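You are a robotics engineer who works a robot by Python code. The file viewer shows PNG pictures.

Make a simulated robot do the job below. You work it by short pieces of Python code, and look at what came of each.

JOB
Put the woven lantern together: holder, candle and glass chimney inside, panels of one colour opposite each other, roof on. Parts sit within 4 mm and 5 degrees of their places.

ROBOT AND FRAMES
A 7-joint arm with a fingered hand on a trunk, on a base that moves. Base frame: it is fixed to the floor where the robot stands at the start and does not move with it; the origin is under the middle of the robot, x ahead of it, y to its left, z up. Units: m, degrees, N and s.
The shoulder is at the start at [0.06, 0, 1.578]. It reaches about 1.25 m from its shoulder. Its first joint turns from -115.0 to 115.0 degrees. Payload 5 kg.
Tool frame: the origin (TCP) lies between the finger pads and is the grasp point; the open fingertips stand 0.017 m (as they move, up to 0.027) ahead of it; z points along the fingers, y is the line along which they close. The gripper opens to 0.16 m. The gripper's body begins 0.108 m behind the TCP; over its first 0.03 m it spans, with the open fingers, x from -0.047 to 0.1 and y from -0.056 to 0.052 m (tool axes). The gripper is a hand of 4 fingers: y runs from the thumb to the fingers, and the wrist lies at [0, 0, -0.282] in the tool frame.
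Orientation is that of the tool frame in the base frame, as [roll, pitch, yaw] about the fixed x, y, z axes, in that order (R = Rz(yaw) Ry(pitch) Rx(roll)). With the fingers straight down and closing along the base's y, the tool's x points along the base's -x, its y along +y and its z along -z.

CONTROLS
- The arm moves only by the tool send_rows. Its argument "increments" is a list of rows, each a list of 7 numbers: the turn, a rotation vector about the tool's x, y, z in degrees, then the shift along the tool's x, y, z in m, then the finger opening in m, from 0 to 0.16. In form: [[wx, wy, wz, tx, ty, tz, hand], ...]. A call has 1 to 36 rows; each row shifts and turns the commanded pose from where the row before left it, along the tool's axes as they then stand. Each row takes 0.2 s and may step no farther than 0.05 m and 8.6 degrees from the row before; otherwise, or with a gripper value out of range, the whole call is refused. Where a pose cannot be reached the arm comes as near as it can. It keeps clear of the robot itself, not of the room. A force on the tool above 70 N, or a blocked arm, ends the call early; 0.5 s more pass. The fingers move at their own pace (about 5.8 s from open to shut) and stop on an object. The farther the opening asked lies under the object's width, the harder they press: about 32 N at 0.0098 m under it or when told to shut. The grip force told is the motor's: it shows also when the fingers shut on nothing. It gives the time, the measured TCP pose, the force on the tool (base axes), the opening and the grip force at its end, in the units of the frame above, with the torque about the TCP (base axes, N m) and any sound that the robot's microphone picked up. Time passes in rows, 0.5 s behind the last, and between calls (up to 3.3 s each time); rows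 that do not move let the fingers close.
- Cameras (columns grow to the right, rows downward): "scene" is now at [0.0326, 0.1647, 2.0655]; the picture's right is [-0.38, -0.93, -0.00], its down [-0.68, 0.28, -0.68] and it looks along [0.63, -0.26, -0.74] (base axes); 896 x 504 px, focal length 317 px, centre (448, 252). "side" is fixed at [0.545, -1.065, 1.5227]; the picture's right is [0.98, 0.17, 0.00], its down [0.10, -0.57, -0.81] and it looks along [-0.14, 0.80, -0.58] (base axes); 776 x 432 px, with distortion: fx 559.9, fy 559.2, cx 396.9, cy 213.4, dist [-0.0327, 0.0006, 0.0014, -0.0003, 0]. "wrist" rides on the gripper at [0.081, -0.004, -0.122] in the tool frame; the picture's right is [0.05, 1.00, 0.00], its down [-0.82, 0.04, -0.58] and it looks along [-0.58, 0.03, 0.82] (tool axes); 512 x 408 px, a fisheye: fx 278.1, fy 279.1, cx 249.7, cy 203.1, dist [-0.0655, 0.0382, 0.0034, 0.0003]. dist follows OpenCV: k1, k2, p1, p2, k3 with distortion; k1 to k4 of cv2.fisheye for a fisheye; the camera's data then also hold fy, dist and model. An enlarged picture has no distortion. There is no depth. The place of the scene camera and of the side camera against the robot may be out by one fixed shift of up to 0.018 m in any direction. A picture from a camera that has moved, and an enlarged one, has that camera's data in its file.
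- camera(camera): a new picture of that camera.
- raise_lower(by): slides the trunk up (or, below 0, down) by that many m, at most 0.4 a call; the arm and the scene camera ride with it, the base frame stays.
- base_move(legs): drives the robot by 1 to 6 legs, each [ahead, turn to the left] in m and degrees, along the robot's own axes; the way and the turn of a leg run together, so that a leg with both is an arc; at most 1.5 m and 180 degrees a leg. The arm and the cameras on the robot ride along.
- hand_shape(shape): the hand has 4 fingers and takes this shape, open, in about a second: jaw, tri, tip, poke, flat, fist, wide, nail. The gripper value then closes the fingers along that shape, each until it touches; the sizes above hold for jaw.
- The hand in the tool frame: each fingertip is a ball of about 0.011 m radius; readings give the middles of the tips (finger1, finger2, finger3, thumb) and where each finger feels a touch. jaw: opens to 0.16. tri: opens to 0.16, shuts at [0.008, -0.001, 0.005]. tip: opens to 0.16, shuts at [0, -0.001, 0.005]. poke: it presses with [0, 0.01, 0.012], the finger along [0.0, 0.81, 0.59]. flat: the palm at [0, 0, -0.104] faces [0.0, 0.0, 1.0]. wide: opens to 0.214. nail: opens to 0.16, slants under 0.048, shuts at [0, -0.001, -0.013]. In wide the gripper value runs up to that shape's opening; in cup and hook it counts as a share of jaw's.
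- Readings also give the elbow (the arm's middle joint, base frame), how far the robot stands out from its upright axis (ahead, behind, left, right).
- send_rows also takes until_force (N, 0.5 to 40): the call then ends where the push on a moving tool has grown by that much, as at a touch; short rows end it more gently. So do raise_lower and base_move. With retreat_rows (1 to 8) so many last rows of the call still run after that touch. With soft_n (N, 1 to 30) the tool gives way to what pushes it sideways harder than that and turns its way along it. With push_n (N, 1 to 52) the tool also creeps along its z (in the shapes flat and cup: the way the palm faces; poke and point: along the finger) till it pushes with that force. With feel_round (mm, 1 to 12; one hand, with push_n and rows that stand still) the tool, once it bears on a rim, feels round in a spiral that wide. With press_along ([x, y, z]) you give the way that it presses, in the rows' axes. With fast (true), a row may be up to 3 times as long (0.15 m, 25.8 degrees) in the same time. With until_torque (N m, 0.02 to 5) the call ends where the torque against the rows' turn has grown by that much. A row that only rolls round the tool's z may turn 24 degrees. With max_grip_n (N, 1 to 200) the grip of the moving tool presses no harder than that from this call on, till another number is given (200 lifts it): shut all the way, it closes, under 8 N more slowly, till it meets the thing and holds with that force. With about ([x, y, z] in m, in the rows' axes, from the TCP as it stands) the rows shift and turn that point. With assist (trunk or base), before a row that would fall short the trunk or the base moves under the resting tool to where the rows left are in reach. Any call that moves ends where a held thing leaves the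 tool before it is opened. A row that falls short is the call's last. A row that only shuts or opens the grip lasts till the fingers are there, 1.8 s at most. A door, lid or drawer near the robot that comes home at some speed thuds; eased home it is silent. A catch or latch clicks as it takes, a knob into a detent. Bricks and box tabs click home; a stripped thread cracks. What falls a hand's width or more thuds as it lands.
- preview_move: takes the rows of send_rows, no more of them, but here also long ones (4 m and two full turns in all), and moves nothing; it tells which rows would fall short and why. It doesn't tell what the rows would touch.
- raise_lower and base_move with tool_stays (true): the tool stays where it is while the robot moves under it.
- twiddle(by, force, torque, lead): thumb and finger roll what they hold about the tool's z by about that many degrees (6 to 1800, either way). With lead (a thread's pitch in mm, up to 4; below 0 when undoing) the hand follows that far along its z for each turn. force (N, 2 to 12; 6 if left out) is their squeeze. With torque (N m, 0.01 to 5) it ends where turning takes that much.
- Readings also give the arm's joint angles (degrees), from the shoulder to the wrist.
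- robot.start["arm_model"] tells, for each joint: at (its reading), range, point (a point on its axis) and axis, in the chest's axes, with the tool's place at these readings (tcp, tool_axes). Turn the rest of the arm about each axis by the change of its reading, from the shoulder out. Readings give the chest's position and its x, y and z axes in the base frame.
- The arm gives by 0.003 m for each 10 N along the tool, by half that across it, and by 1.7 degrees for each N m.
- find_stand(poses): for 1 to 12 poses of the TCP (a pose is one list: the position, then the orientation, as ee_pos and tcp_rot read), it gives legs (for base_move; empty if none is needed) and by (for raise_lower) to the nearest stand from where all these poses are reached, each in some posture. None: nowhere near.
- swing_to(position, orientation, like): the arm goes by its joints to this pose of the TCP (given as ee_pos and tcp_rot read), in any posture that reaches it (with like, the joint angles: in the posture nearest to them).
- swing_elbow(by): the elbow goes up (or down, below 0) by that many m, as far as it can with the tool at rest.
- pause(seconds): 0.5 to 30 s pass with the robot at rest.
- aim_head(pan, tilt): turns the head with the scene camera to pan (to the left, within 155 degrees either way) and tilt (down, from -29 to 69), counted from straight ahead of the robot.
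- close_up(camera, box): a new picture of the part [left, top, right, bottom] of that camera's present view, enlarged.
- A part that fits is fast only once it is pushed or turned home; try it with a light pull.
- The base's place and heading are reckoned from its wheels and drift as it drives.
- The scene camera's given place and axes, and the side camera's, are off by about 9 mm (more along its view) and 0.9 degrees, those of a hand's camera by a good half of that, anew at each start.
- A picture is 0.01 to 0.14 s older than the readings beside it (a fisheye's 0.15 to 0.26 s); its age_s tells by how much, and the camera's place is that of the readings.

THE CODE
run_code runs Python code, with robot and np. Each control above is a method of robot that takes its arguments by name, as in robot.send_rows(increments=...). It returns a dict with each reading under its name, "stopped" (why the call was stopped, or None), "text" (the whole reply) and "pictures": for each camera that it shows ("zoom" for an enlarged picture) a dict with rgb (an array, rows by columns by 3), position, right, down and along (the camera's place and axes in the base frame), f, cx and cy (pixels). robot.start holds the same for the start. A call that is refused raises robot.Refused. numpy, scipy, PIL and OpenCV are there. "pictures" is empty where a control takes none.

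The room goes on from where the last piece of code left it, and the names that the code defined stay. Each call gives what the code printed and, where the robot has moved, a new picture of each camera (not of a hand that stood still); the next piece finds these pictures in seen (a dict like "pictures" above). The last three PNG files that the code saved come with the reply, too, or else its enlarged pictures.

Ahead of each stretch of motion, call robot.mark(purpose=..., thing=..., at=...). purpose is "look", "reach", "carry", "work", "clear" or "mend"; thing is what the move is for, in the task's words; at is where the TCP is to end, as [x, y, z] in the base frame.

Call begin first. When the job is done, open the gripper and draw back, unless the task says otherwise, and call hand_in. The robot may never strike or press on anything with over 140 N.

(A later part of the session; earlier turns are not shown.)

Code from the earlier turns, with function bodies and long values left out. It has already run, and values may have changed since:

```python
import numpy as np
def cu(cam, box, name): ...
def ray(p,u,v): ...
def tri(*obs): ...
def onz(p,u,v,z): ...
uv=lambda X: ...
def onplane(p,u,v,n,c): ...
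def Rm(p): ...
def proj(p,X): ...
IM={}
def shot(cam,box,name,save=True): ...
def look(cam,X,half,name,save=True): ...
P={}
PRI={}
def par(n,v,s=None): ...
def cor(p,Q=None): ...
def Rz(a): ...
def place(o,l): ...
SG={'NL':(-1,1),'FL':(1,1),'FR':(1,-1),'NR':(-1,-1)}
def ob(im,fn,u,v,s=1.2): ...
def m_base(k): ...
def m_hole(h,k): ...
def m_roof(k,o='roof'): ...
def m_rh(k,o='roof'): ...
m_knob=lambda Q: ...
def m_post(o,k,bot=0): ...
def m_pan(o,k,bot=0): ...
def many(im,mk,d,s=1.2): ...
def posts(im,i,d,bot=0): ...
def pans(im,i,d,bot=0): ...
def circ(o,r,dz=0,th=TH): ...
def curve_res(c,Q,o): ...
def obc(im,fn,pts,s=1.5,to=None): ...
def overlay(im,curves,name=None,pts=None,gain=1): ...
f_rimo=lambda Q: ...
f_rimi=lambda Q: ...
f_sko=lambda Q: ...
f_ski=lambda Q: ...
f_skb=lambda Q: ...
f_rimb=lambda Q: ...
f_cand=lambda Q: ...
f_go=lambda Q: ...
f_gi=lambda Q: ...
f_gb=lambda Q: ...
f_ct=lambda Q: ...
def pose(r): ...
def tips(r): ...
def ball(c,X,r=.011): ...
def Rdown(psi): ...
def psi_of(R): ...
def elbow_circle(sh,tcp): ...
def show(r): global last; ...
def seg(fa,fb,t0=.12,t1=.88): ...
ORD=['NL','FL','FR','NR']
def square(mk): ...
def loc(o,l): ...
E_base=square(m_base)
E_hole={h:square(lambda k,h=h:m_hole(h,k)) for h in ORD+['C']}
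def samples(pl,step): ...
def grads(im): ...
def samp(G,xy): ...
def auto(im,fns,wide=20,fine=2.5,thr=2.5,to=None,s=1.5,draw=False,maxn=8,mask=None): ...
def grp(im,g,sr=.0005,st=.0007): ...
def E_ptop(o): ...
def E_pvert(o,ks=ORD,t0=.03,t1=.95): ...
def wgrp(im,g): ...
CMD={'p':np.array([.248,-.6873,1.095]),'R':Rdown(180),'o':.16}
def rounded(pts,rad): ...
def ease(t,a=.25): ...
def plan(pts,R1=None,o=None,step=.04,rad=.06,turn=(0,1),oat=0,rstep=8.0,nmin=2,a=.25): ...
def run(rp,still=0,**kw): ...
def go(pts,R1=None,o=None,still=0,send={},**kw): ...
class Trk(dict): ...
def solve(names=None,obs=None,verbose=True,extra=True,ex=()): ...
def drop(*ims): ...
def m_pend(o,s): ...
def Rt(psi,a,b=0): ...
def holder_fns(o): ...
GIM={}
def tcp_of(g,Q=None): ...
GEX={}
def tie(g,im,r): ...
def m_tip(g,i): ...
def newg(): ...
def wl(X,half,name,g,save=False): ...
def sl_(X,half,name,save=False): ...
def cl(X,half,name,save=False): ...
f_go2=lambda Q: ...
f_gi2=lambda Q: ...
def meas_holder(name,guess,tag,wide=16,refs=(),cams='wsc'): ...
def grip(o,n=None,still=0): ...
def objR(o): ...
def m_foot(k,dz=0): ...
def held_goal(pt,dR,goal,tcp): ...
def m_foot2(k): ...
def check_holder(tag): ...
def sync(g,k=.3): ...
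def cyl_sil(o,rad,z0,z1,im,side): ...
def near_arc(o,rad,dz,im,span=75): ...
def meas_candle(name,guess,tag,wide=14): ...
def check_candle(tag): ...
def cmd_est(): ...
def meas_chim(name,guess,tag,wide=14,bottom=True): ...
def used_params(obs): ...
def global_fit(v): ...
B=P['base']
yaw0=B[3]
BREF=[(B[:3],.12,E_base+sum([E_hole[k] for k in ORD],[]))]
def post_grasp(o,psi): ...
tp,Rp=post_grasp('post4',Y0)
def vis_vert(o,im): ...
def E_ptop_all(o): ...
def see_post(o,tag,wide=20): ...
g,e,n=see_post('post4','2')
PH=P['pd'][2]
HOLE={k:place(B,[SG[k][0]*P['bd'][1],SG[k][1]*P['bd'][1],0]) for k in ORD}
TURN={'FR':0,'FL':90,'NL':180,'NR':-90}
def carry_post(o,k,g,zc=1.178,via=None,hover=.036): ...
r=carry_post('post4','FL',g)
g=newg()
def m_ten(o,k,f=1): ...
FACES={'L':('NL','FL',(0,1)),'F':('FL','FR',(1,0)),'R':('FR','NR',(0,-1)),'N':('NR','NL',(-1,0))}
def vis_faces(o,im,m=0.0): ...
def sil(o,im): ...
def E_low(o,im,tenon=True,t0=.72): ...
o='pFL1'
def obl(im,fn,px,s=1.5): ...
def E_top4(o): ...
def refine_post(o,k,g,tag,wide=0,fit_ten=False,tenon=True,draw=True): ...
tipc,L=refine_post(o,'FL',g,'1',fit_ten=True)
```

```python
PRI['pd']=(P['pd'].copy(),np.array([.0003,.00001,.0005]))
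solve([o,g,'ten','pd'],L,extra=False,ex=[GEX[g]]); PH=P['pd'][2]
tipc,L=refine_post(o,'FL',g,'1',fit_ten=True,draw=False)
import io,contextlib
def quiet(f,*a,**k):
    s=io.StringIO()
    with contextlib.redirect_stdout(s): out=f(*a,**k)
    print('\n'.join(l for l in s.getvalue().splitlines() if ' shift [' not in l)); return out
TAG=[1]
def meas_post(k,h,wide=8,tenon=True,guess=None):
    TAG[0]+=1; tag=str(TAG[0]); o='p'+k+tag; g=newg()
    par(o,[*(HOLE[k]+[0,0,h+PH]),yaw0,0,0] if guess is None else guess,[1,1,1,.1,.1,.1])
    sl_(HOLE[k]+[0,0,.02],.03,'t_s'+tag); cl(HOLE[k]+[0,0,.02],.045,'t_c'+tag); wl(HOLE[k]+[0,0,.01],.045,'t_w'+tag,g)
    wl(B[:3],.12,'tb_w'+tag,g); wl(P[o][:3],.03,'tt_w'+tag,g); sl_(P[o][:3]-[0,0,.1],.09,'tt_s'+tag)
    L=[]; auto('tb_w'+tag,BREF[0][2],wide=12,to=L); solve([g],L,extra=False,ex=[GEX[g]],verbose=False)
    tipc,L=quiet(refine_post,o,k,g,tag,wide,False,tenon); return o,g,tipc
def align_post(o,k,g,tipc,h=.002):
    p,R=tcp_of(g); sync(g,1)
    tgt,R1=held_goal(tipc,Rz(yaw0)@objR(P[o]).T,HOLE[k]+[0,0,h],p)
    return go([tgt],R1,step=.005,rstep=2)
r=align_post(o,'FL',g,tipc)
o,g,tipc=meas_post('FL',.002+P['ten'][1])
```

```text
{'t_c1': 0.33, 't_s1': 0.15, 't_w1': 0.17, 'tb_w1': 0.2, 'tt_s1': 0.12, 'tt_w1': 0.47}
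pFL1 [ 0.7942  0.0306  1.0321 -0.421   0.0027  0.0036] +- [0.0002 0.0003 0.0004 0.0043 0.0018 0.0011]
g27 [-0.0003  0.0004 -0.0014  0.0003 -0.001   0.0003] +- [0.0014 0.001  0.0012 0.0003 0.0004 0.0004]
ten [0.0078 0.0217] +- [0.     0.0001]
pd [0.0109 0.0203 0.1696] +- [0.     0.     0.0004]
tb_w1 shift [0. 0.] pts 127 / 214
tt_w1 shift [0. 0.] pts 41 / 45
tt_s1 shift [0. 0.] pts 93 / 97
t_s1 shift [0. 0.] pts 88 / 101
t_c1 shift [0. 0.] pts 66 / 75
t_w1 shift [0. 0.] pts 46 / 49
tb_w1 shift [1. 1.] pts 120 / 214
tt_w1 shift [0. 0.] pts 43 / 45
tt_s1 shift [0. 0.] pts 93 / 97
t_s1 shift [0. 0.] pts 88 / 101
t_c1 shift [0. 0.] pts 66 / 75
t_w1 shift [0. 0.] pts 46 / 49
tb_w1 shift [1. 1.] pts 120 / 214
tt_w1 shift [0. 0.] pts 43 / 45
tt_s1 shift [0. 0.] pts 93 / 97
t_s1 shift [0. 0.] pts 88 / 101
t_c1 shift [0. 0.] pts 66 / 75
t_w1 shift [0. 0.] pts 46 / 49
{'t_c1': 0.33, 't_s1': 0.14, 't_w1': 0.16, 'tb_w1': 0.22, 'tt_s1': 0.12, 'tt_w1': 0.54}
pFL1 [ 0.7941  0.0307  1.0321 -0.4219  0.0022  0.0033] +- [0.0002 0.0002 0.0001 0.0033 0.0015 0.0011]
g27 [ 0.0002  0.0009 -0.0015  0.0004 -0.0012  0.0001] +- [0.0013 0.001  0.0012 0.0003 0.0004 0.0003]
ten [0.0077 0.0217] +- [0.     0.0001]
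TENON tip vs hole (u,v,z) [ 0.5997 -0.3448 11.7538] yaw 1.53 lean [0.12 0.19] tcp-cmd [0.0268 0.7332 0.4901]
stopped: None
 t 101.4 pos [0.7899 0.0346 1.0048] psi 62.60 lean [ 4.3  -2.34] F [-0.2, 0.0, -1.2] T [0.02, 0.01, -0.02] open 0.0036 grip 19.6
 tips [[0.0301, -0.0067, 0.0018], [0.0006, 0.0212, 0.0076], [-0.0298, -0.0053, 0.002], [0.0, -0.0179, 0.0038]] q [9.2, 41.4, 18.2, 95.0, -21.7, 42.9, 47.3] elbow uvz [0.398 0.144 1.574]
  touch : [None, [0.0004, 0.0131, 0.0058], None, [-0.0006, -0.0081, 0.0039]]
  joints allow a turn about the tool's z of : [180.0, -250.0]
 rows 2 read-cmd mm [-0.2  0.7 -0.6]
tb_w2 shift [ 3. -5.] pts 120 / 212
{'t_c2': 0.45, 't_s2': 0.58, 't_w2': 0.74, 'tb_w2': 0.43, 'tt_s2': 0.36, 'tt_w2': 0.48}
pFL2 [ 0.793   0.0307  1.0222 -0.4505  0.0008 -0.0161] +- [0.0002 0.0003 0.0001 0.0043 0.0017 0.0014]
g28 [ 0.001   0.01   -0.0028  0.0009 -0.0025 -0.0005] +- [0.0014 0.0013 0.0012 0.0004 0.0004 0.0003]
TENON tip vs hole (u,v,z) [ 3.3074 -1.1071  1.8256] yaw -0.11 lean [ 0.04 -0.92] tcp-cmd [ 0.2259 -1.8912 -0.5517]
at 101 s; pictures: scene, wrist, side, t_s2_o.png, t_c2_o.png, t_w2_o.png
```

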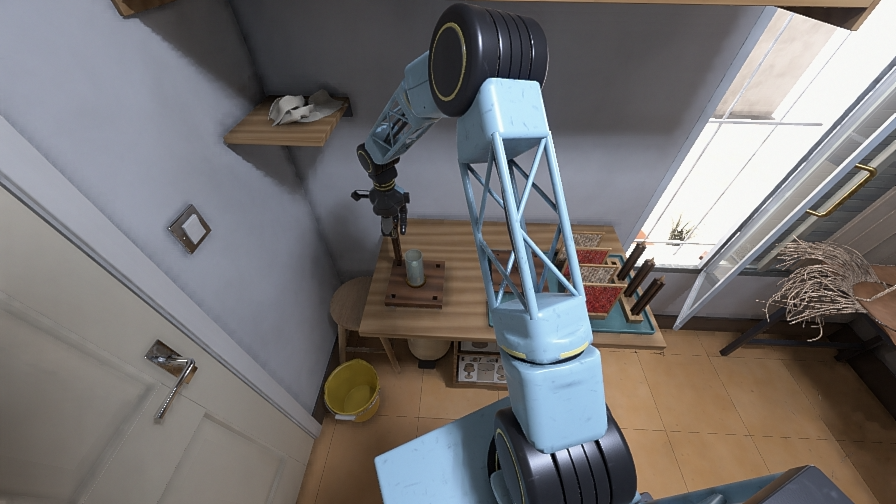

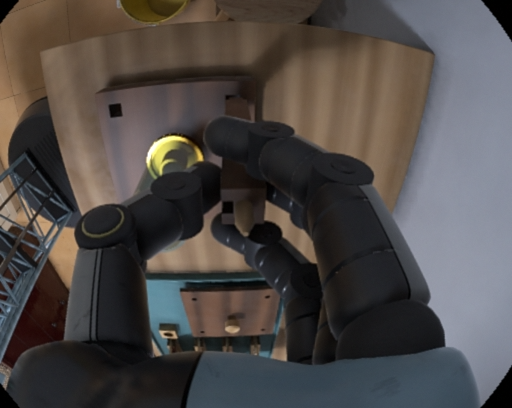

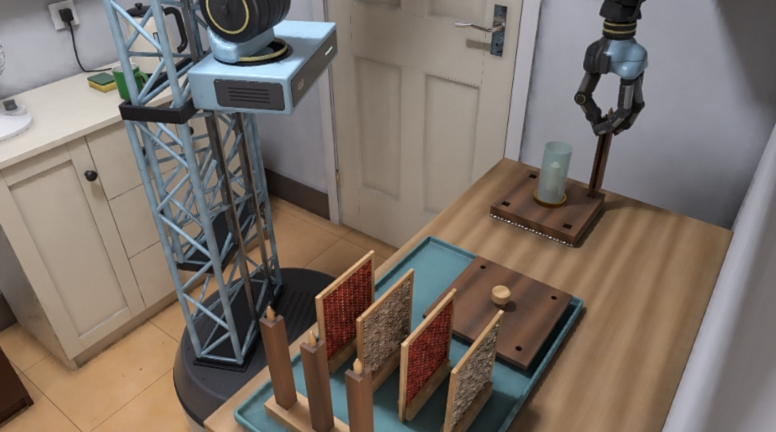

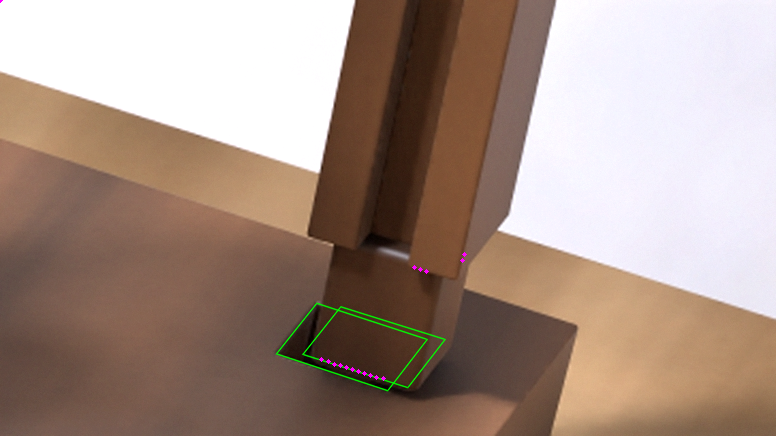

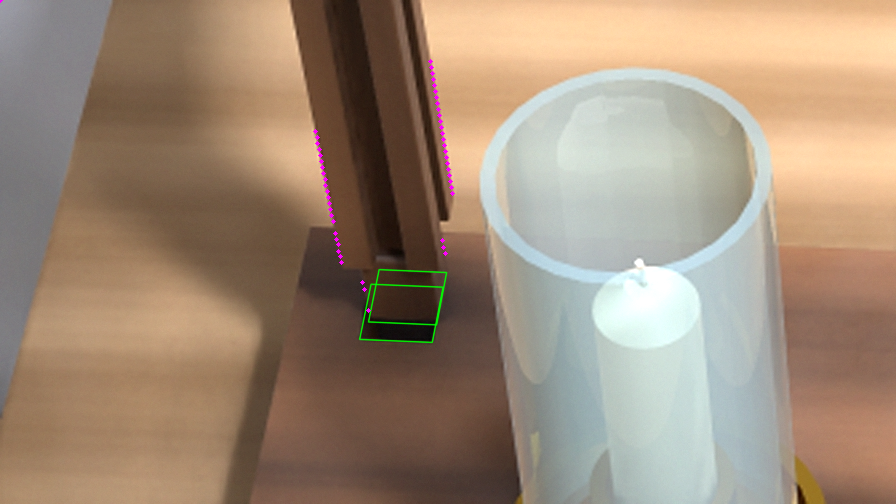

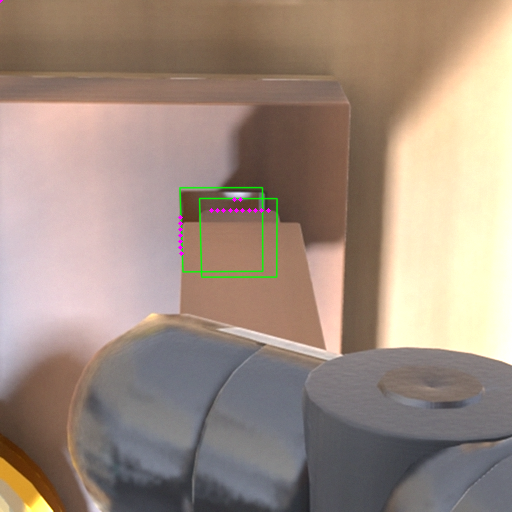

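```python
def init_post(o,k,g,tag,tenon=True):
    "coarse fit: a wide shift search in each picture, turned into point observations"
    L=[]; P[g]=np.zeros(6); auto('tb_w'+tag,BREF[0][2],wide=12,to=L); solve([g],L,extra=False,ex=[GEX[g]],verbose=False)
    fb=lambda Q:place(Q[o],[0,0,-Q['pd'][2]]); ft=lambda Q:Q[o][:3]
    for c_,w in (('s',45),('c',25),('w',30)):
        im=f't_{c_}'+tag; sh=auto(im,E_low(o,im,tenon,.88),wide=w,to=[]); L.append((im,fb,proj(cor(IM[im]),fb(P))[0]+sh,2)); print(c_,sh,end=' ')
    im='tt_w'+tag; sh=auto(im,E_top4(o),wide=30,to=[]); L.append((im,ft,proj(cor(IM[im]),ft(P))[0]+sh,3)); print('top',sh)
    solve([o],L,extra=False,verbose=False)
P[o]=np.array([*(HOLE['FL']+[0,0,.0237+PH]),yaw0,0,0])
quiet(init_post,o,'FL',g,'2'); tipc,L=quiet(refine_post,o,'FL',g,'2',2)
def inhand(o,g):
    c=cor(GIM[g]); Rc=Rm(c); p,R=tcp_of(g)
    print(o,'top',R.T@(P[o][:3]-p)*1000,'tip',R.T@(place(P[o],[0,0,-PH-P['ten'][1]])-p)*1000,'tool lean',np.degrees(R[:2,2]))
inhand('pFL1','g27');inhand(o,g)
```

```text
top [-10.   6.]
{'t_c2': 0.37, 't_s2': 0.35, 't_w2': 0.67, 'tb_w2': 0.41, 'tt_s2': 0.15, 'tt_w2': 0.49}
pFL2 [ 0.7924  0.031   1.0219 -0.4493  0.0018 -0.0257] +- [0.0002 0.0003 0.0001 0.0032 0.0016 0.0013]
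g28 [ 0.0011  0.0081 -0.0019 -0.     -0.0022 -0.0007] +- [0.0014 0.0011 0.0012 0.0003 0.0004 0.0003]
TENON tip vs hole (u,v,z) [ 4.4351 -0.909   1.6057] yaw -0.04 lean [ 0.1  -1.47] tcp-cmd [-0.3972 -1.5981 -0.8378]
pFL1 top [ -0.2825   5.2073 -16.5419] tip [ -0.4632 -10.3453 174.0939] tool lean [ 4.099  -1.7871]
pFL2 top [ -0.0461   4.374  -16.9981] tip [  1.4813  -5.8319 173.9926] tool lean [ 3.8726 -2.3583]
at 101 s; pictures: t_s2_o.png, t_c2_o.png, t_w2_o.png
```

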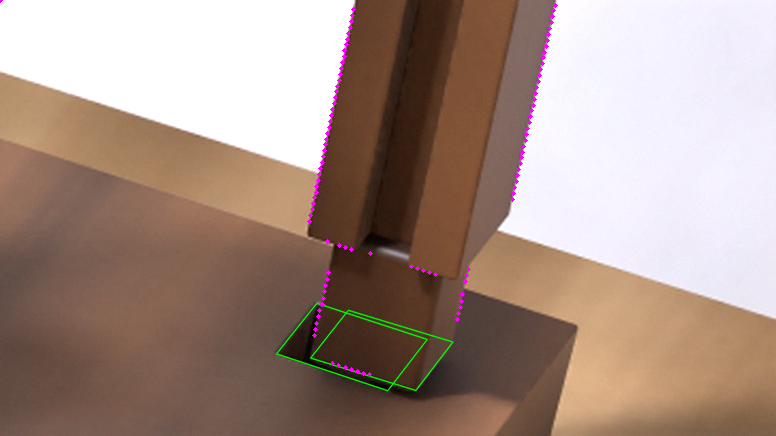

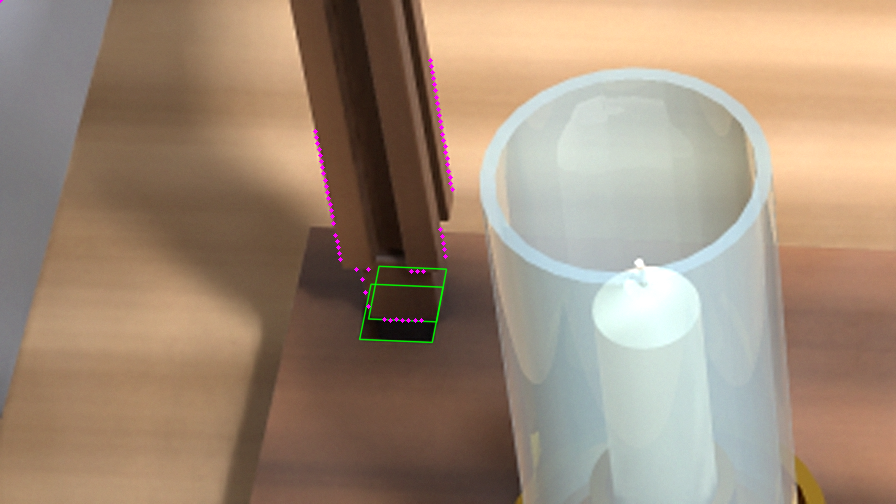

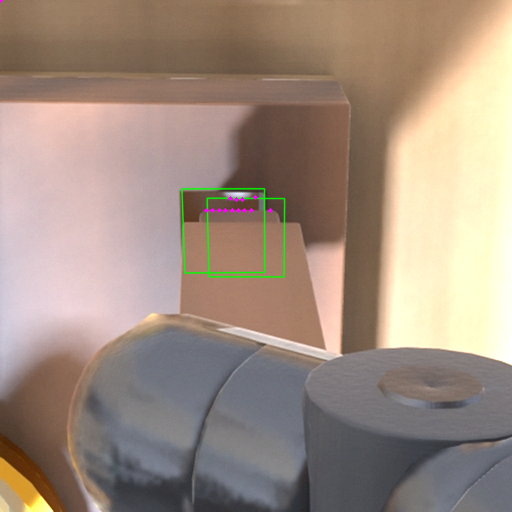

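```python
def meas_post(k,h,tenon=True,guess=None):
    TAG[0]+=1; tag=str(TAG[0]); o='p'+k+tag; g=newg()
    par(o,[*(HOLE[k]+[0,0,h+PH]),yaw0,0,0] if guess is None else guess,[1,1,1,.1,.1,.1])
    sl_(HOLE[k]+[0,0,.02],.03,'t_s'+tag); cl(HOLE[k]+[0,0,.02],.045,'t_c'+tag); wl(HOLE[k]+[0,0,.01],.045,'t_w'+tag,g)
    wl(B[:3],.12,'tb_w'+tag,g); wl(P[o][:3],.03,'tt_w'+tag,g); sl_(P[o][:3]-[0,0,.1],.09,'tt_s'+tag)
    quiet(init_post,o,k,g,tag,tenon); tipc,L=quiet(refine_post,o,k,g,tag,2,False,tenon); inhand(o,g); return o,g,tipc
print({n:IM[n]['age_s'] for n in ('t_s2','t_c2','t_w2','tb_w2','tt_w2','t_s1','t_c1','t_w1')})
show(robot.pause(seconds=0.6))
o,g,tipc=meas_post('FL',.0237)
```

```text
{'t_s2': 0.036, 't_c2': 0.02, 't_w2': 0.202, 'tb_w2': 0.202, 'tt_w2': 0.202, 't_s1': 0.033, 't_c1': 0.018, 't_w1': 0.199}
stopped: None
 t 102.0 pos [0.7898 0.0342 1.0049] psi 62.70 lean [ 4.39 -2.38] F [0.0, 0.4, -0.5] T [0.0, 0.0, -0.03] open 0.0036 grip 20.4
 tips [[0.0301, -0.0067, 0.0018], [0.0006, 0.0212, 0.0076], [-0.0298, -0.0053, 0.002], [0.0, -0.0179, 0.0038]] q [9.2, 41.3, 18.2, 95.1, -21.8, 42.9, 47.3] elbow uvz [0.395 0.14  1.577]
  mean force : [-0.13, -0.02, -0.54]
  touch : [None, [-0.0004, 0.0143, 0.0067], None, [0.0, -0.0081, 0.0038]]
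top [-5.  1.]
{'t_c3': 0.59, 't_s3': 0.31, 't_w3': 0.28, 'tb_w3': 0.24, 'tt_s3': 0.13, 'tt_w3': 0.51}
pFL3 [ 0.7925  0.0318  1.0213 -0.4498  0.0058 -0.0246] +- [0.0002 0.0003 0.0001 0.0033 0.0016 0.0011]
g29 [-0.0001  0.0022 -0.0032 -0.0004 -0.0009 -0.0014] +- [0.0013 0.001  0.0013 0.0003 0.0004 0.0003]
TENON tip vs hole (u,v,z) [4.0082 0.671  1.0338] yaw -0.07 lean [ 0.33 -1.41] tcp-cmd [-0.1823 -0.8279 -1.4121]
pFL3 top [ -0.0008   4.3963 -16.9831] tip [  2.0571  -7.1873 173.924 ] tool lean [ 4.2078 -2.4571]
at 102 s; pictures: scene, wrist, side, t_s3_o.png, t_c3_o.png, t_w3_o.png
```

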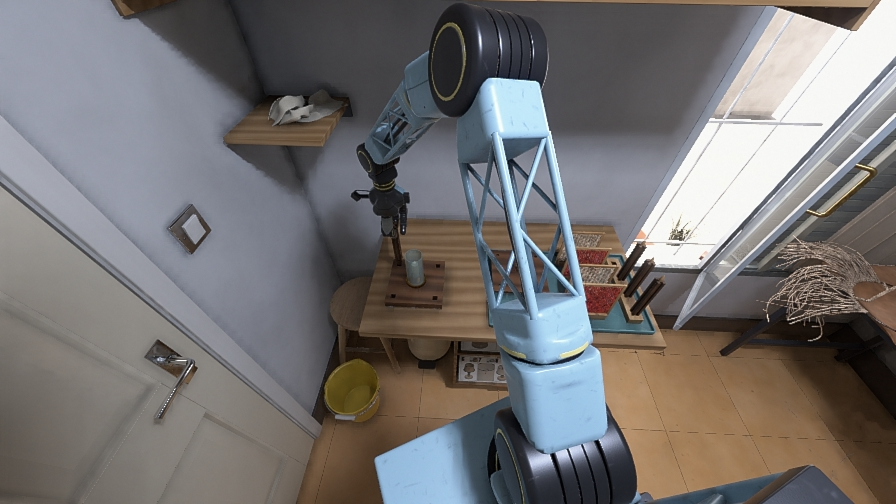

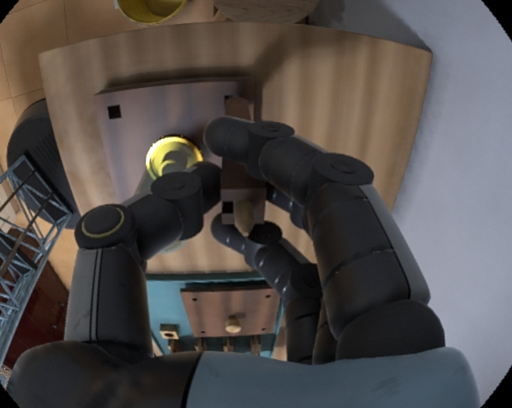

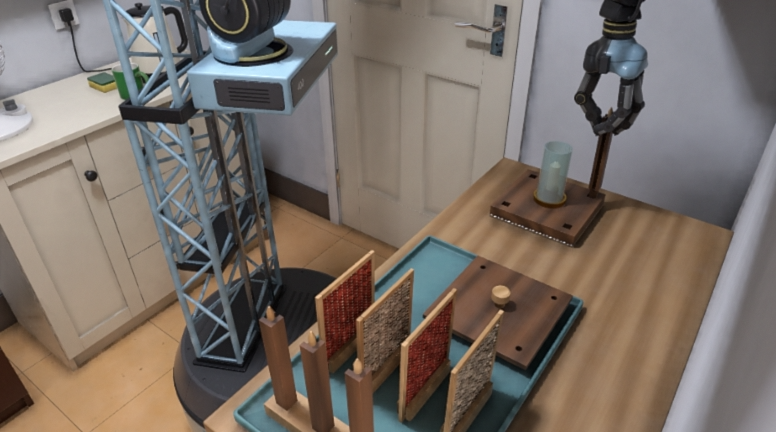

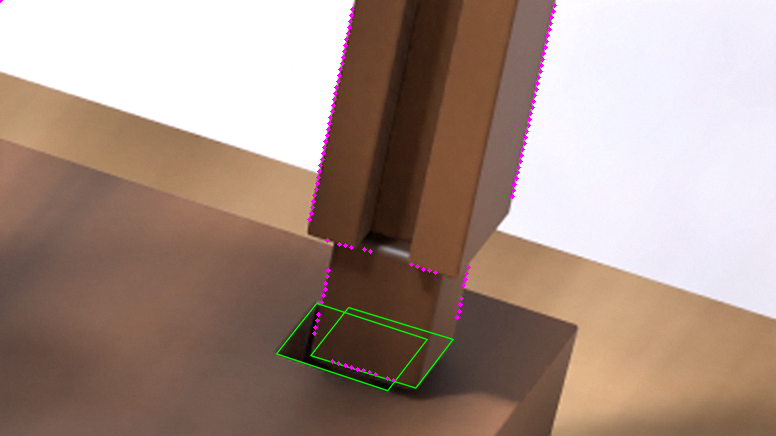

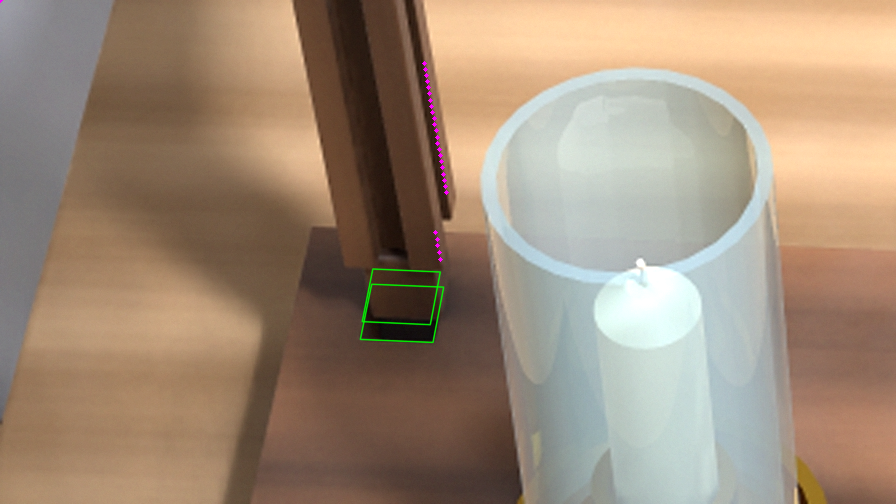

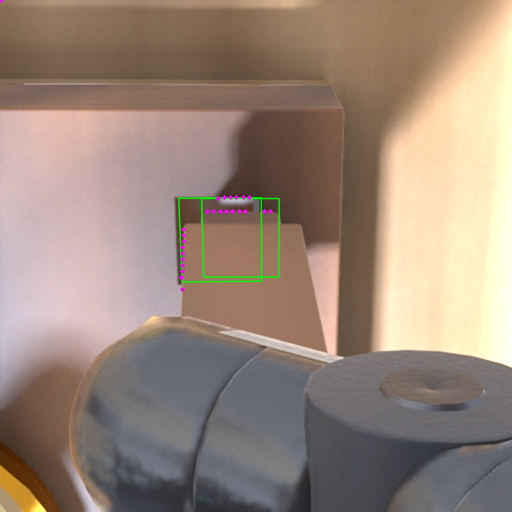

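```python
EB=E_base+sum([E_hole[k] for k in ORD],[])
def scene_ref(tag,ims,to):
    cl(B[:3],.115,'rb_c'+tag); gs='gc'+tag
    for im in ims+['rb_c'+tag]: grp(im,gs,.0005,.0003)
    L=[];auto('rb_c'+tag,EB,wide=4,to=L); solve([gs],L,extra=False,verbose=False); to+=L; return gs
def meas_post(k,h,tenon=True,guess=None,draw=True):
    TAG[0]+=1; tag=str(TAG[0]); o='p'+k+tag; g=newg()
    par(o,[*(HOLE[k]+[0,0,h+PH]),yaw0,0,0] if guess is None else guess,[1,1,1,.1,.1,.1])
    sl_(HOLE[k]+[0,0,.02],.03,'t_s'+tag); cl(HOLE[k]+[0,0,.02],.045,'t_c'+tag); wl(HOLE[k]+[0,0,.01],.045,'t_w'+tag,g)
    wl(B[:3],.12,'tb_w'+tag,g); wl(P[o][:3],.03,'tt_w'+tag,g); sl_(P[o][:3]-[0,0,.1],.09,'tt_s'+tag); cl(P[o][:3]-[0,0,.1],.08,'tt_c'+tag)
    with contextlib.redirect_stdout(io.StringIO()):
        L0=[]; gs=scene_ref(tag,['t_c'+tag,'tt_c'+tag],L0); sb=auto('tt_s'+tag,EB,wide=4,to=[])
        L=[]; fb=lambda Q:place(Q[o],[0,0,-Q['pd'][2]]); ft=lambda Q:Q[o][:3]
        for c_,w in (('s',45),('c',28)):
            im=f't_{c_}'+tag; sh=auto(im,E_low(o,im,tenon,.88),wide=w,to=[]); L.append((im,fb,proj(cor(IM[im]),fb(P))[0]+sh,2))
        im='tt_w'+tag; sh=auto(im,E_top4(o),wide=30,to=[]); L.append((im,ft,proj(cor(IM[im]),ft(P))[0]+sh,3))
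        solve([o],L,extra=False,verbose=False)
        for it in range(3):
            L=[];w=3 if it==0 else 0; fi=4 if it==0 else 2.5
            auto('tt_w'+tag,E_top4(o),wide=2*w,to=L,fine=3,s=2.5)
            auto('tt_s'+tag,E_low(o,'tt_s'+tag,tenon,.3),wide=w,to=L,fine=fi); auto('tt_c'+tag,E_low(o,'tt_c'+tag,tenon,.5),wide=w,to=L,fine=fi)
            for c_ in 'sc': auto(f't_{c_}'+tag,E_low(o,f't_{c_}'+tag,tenon),wide=w,to=L,fine=fi,thr=1.5)
            solve([o,g],L,extra=False,ex=[GEX[g]],verbose=False)
    solve([o,g],L,extra=False,ex=[GEX[g]],verbose=[o])
    if draw:
        Lw=[];sv=P[g].copy();quiet(auto,'tb_w'+tag,EB,wide=12,to=Lw); solve([g],Lw,extra=False,ex=[GEX[g]],verbose=False)
        for c_ in 'scw':
            im=f't_{c_}'+tag; overlay(im,[np.array([(m_ten(o,q) if tenon else m_post(o,q,1))(P) for q in ORD+['NL']]),np.array([m_hole(k,q)(P) for q in ORD+['NL']])],pts=np.vstack([x[2] for x in L if x[0]==im]+[np.zeros((1,2))]),gain=1.8)
        P[g]=sv
    tipc=place(P[o],[0,0,-PH-P['ten'][1]])
    print('base shift px',sb,'TENON tip vs hole (u,v,z)',uv(tipc-HOLE[k])*1000,'yaw',np.degrees(P[o][3]-yaw0).round(2),'lean',np.degrees(P[o][4:]).round(2),'tcp-cmd',(tcp_of(g)[0]-CMD['p'])*1000)
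    inhand(o,g); return o,g,tipc
o,g,tipc=meas_post('FL',.0237)
```

```text
{'t_c4': 0.23, 't_s4': 0.24, 'tt_c4': 0.2, 'tt_s4': 0.14, 'tt_w4': 0.32}
pFL4 [ 0.7928  0.032   1.0221 -0.4465 -0.0083 -0.0265] +- [0.0002 0.0003 0.0001 0.0036 0.0018 0.0014]

base shift px [-1.  0.] TENON tip vs hole (u,v,z) [ 4.5307 -1.7853  1.8314] yaw 0.12 lean [-0.47 -1.52] tcp-cmd [ 0.1935 -0.4475 -0.3102]
pFL4 top [ -0.2618   4.4081 -16.6575] tip [ -1.1959  -7.1356 174.2608] tool lean [ 4.3601 -2.4165]
at 102 s; pictures: t_s4_o.png, t_c4_o.png, t_w4_o.png
```

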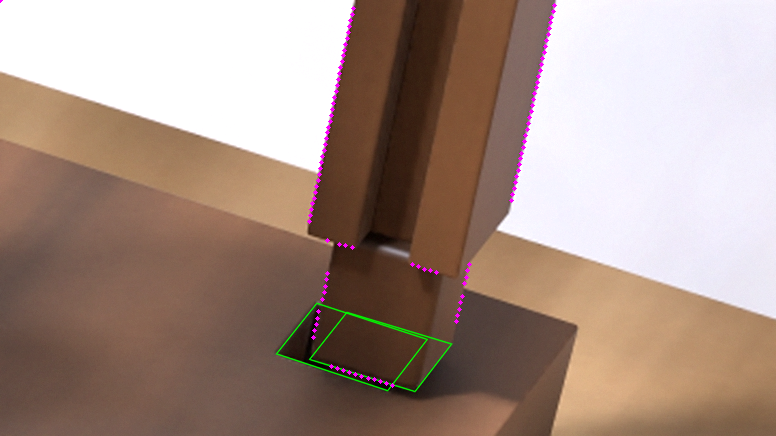

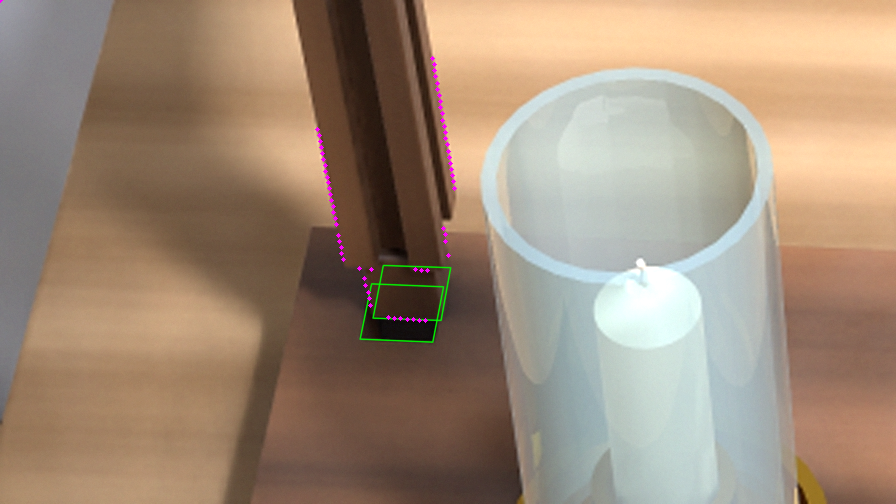

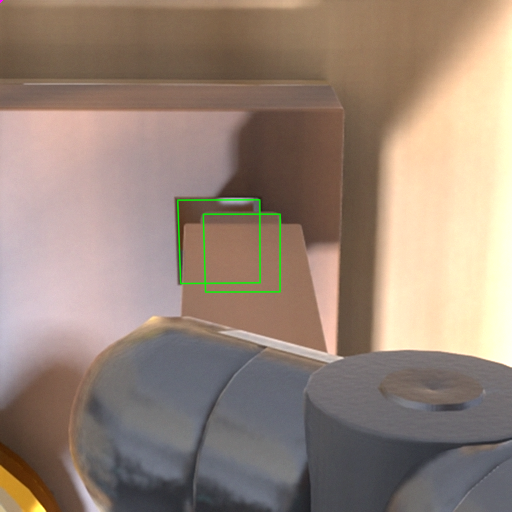

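```python
def align_post(o,k,g,tipc,h=.002,rot=True):
    p,R=tcp_of(g); sync(g,1)
    tgt,R1=held_goal(tipc,Rz(yaw0)@objR(P[o]).T if rot else np.eye(3),HOLE[k]+[0,0,h],p)
    return go([tgt],R1,step=.005,rstep=1,nmin=3,still=1)
r=align_post(o,'FL',g,tipc)
o,g,tipc=meas_post('FL',.0237)
```

```text
stopped: None
 t 102.9 pos [0.7916 0.0337 1.0052] psi 62.60 lean [ 3.11 -1.16] F [0.4, -0.4, -1.0] T [-0.01, 0.02, 0.0] open 0.0036 grip 20.6
 tips [[0.0301, -0.0067, 0.0018], [0.0006, 0.0212, 0.0076], [-0.0298, -0.0053, 0.002], [0.0, -0.0179, 0.0038]] q [10.3, 42.1, 19.3, 93.9, -20.4, 44.5, 45.7] elbow uvz [0.399 0.137 1.57 ]
  touch : [None, [-0.0004, 0.0146, 0.0058], None, [-0.0007, -0.008, 0.0036]]
  joints allow a turn about the tool's z of : [180.0, -250.0]
 rows 4 read-cmd mm [ 1.1 -0.1 -0.3]
{'t_c5': 0.22, 't_s5': 0.23, 'tt_c5': 0.16, 'tt_s5': 0.17, 'tt_w5': 0.3}
pFL5 [ 0.794   0.0321  1.022  -0.4472  0.0029  0.0024] +- [0.0002 0.0003 0.0001 0.0036 0.0018 0.0014]

base shift px [0. 0.] TENON tip vs hole (u,v,z) [0.0964 0.9828 1.6288] yaw 0.08 lean [0.17 0.14] tcp-cmd [ 0.6384  0.009  -0.5252]
pFL5 top [ -0.0877   4.3376 -16.8255] tip [ -0.9394  -7.0378 174.1032] tool lean [ 3.0943 -1.1272]
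at 103 s; pictures: scene, wrist, side, t_s5_o.png, t_c5_o.png, t_w5_o.png
```

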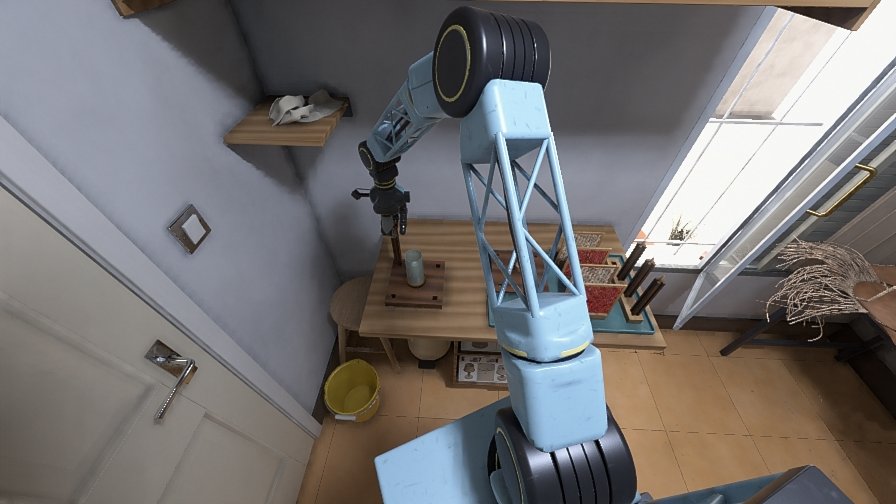

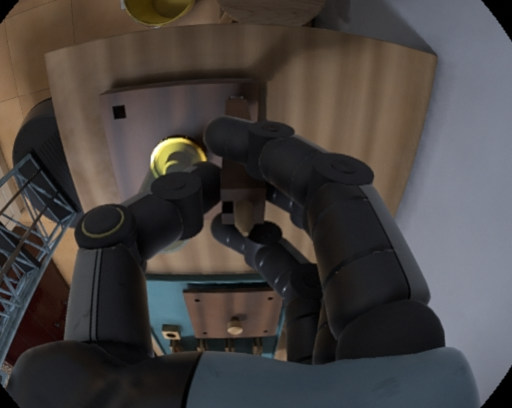

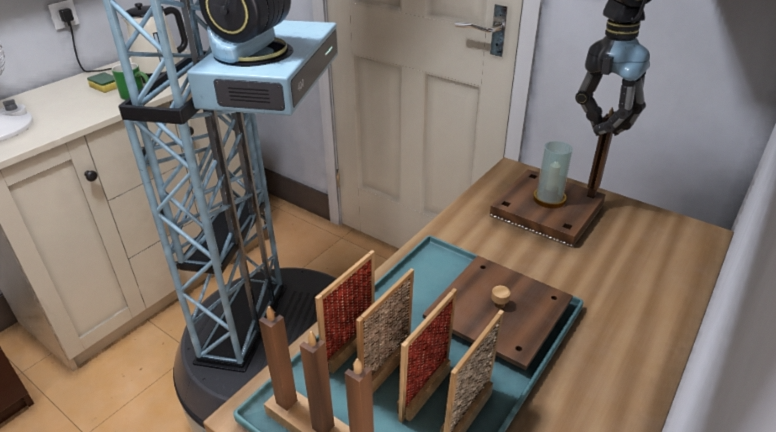

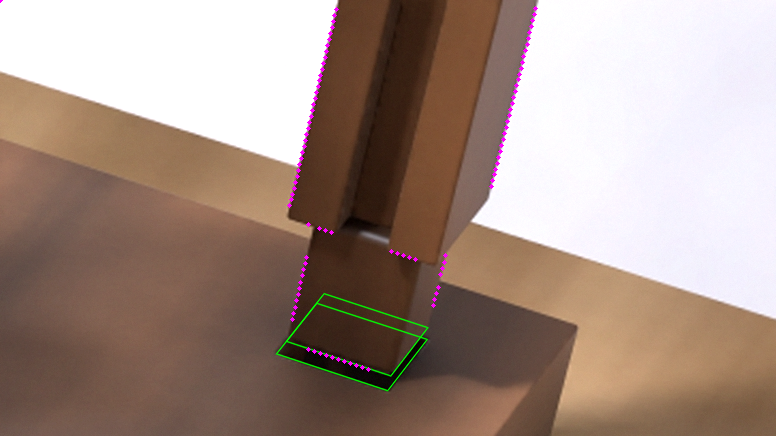

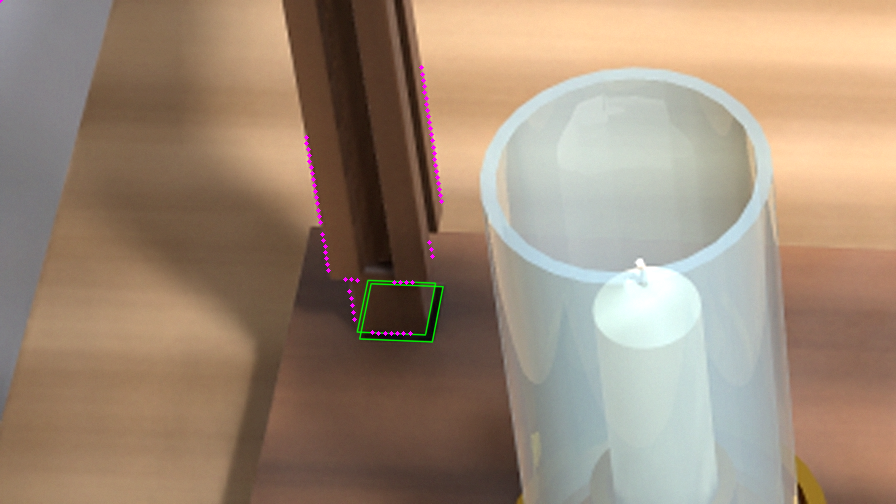

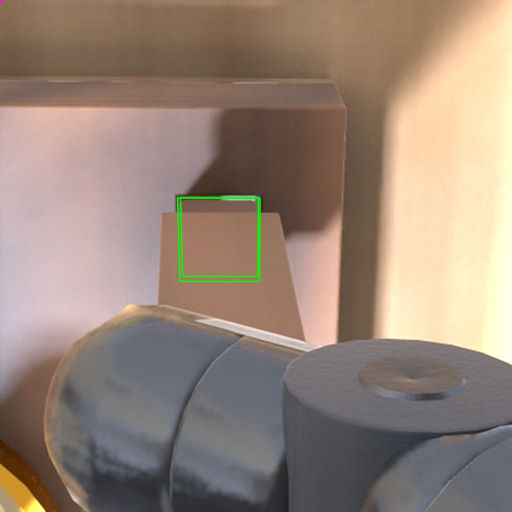

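```python
def steps(ds,**kw):
    "rows given as shifts in the base frame"
    rows=[];poses=[];p=CMD['p'].copy();R=CMD['R']
    for d in ds: p=p+np.array(d,float); rows.append([0.,0.,0.,*map(float,R.T@np.array(d,float)),CMD['o']]); poses.append((p.copy(),R))
    r=run((rows,poses),**kw); CMD['R']=R; return r
def insert_post(k,g,tipc):
    sync(g,1); p0=CMD['p'].copy(); e=tipc-HOLE[k]; D=e[2]+P['ten'][1]+.003; n=int(np.ceil((e[2]+.001)/.0012)); rest=D-n*.0012; m=int(np.ceil(rest/.0045))
    r=steps([[-e[0],-e[1],0]]+[[0,0,-.0012]]*n+[[0,0,-rest/m]]*m,until_force=3.5)
    d=(p0-pose(r)[0])[2]-e[2]; print('tenon in by mm',d*1000); return d
d=insert_post('FL',g,tipc)
o,g,tipc=meas_post('FL',max(0,P['ten'][1]-d+.001),tenon=d<.006)
```

```text
stopped: stopped in row 10: the force on the tool changed by as much as was asked; the commanded pose now lies on the row's line, as far along as the tool got
 t 105.7 pos [0.7885 0.0328 0.9816] psi 62.60 lean [ 3.11 -1.16] F [0.4, 0.6, 1.0] T [-0.02, -0.01, -0.01] open 0.0036 grip 19.9
 tips [[0.0301, -0.0067, 0.0018], [0.0006, 0.0212, 0.0076], [-0.0298, -0.0053, 0.002], [0.0, -0.0179, 0.0038]] q [10.5, 43.7, 19.4, 94.5, -21.9, 42.5, 46.8] elbow uvz [0.412 0.138 1.561]
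  touch : [None, [-0.0006, 0.0142, 0.0065], None, [0.0, -0.0075, 0.0045]]
  joints allow a turn about the tool's z of : [180.0, -250.0]
  stopped in row 10 : the force on the tool changed by as much as was asked; the commanded pose now lies on the row's line, as far along as the tool got
 rows 10 read-cmd mm [0. 0. 0.]
tenon in by mm 21.70529381892805
{'t_c6': 0.65, 't_s6': 0.09, 'tt_c6': 0.59, 'tt_s6': 0.06, 'tt_w6': 0.4}
pFL6 [ 0.7909  0.0287  0.9995 -0.4453  0.0323 -0.0038] +- [0.0003 0.0004 0.0001 0.0046 0.0028 0.0021]

base shift px [0. 0.] TENON tip vs hole (u,v,z) [ -0.1096   2.2397 -20.7464] yaw 0.19 lean [ 1.85 -0.22] tcp-cmd [-0.2332 -2.4877  0.468 ]
pFL6 top [ -0.077    4.0803 -17.2317] tip [  4.7376  -6.31   173.6945] tool lean [ 3.0957 -1.1327]
at 106 s; pictures: scene, wrist, side, t_s6_o.png, t_c6_o.png, t_w6_o.png
```

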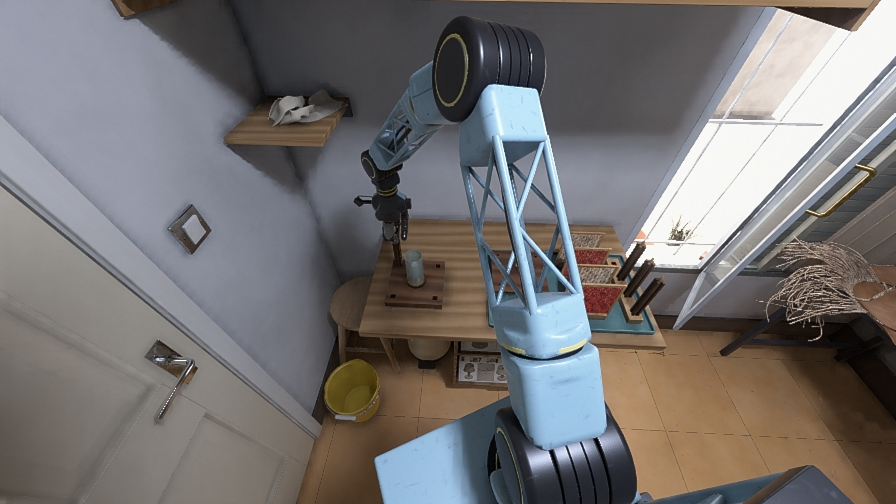

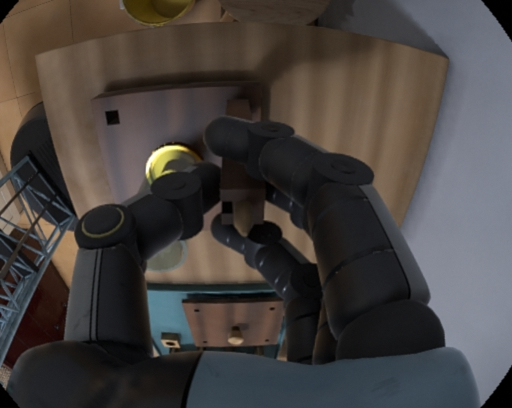

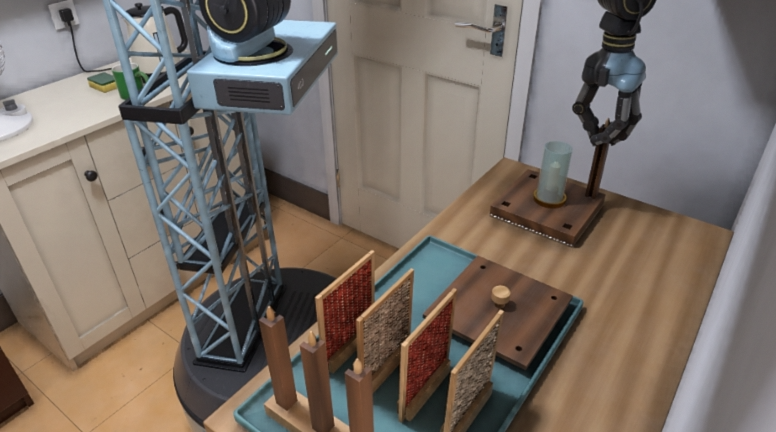

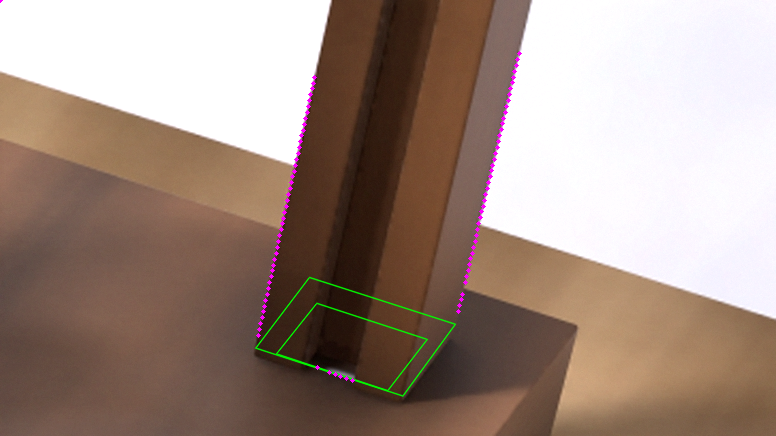

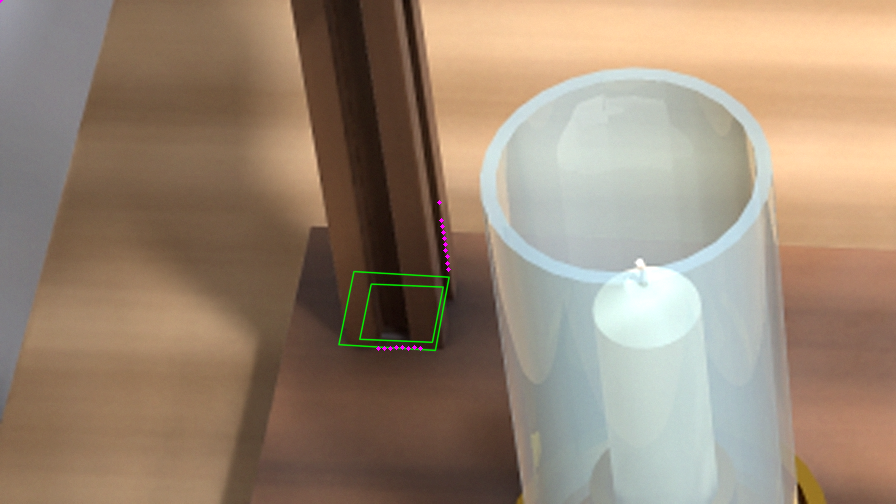

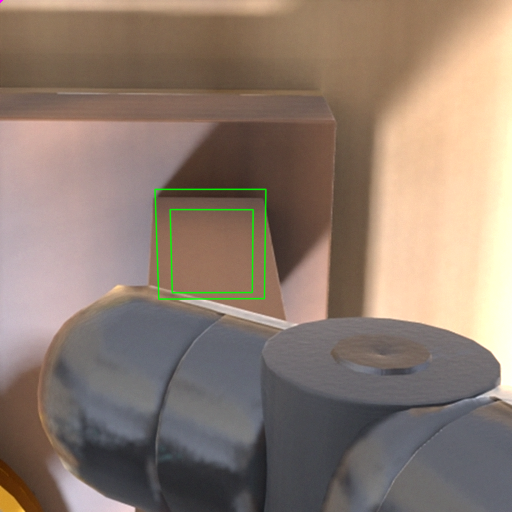

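```python
e=P[o][:3]-HOLE['FL']; print(e)
robot.mark(purpose='work',thing='corner post',at=(CMD['p']-[e[0],e[1],.003]).tolist())
r=steps([[-e[0]*.8,-e[1]*.8,-.0005],[0,0,-.002],[0,0,-.002],[0,0,0],[0,0,0]])
print([l for l in r['text'].splitlines() if 'ound' in l or 'click' in l])
r=steps([[0,0,.0035],[0,0,.0035],[0,0,0],[0,0,0]])
sl_(HOLE['FL']+[0,0,.01],.025,'t_s7',True)
```

```text
[-0.0024 -0.0032  0.1704]
stopped: None
 t 106.7 pos [0.7913 0.0352 0.9812] psi 62.60 lean [ 3.11 -1.16] F [-0.6, -1.2, 5.9] T [-0.01, 0.04, -0.02] open 0.0036 grip 20.2
 tips [[0.0301, -0.0067, 0.0018], [0.0006, 0.0212, 0.0076], [-0.0298, -0.0053, 0.002], [0.0, -0.0179, 0.0038]] q [10.2, 44.1, 19.3, 93.9, -21.9, 42.6, 47.0] elbow uvz [0.412 0.14  1.559]
  mean force : [-0.86, -0.31, 6.41]
  touch : [None, [0.0004, 0.0136, 0.0059], None, [-0.001, -0.0079, 0.0044]]
  joints allow a turn about the tool's z of : [180.0, -250.0]
 rows 5 read-cmd mm [ 0.9 -0.2  4.1]
[]
stopped: None
 t 107.8 pos [0.7921 0.0348 0.9856] psi 62.60 lean [ 3.02 -1.12] F [0.5, 0.0, 0.0] T [0.0, -0.01, 0.02] open 0.0036 grip 19.9
 tips [[0.0301, -0.0067, 0.0018], [0.0006, 0.0212, 0.0076], [-0.0298, -0.0053, 0.002], [0.0, -0.0179, 0.0038]] q [10.3, 43.8, 19.3, 93.9, -21.7, 43.0, 46.7] elbow uvz [0.412 0.141 1.557]
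  mean force : [-0.05, 0.3, -0.62]
  touch : [None, [0.0002, 0.0145, 0.0067], None, [0.0005, -0.0075, 0.004]]
  joints allow a turn about the tool's z of : [180.0, -250.0]
 rows 4 read-cmd mm [ 1.7 -0.6  1.5]
at 108 s; pictures: scene, wrist, side, t_s7.png
```

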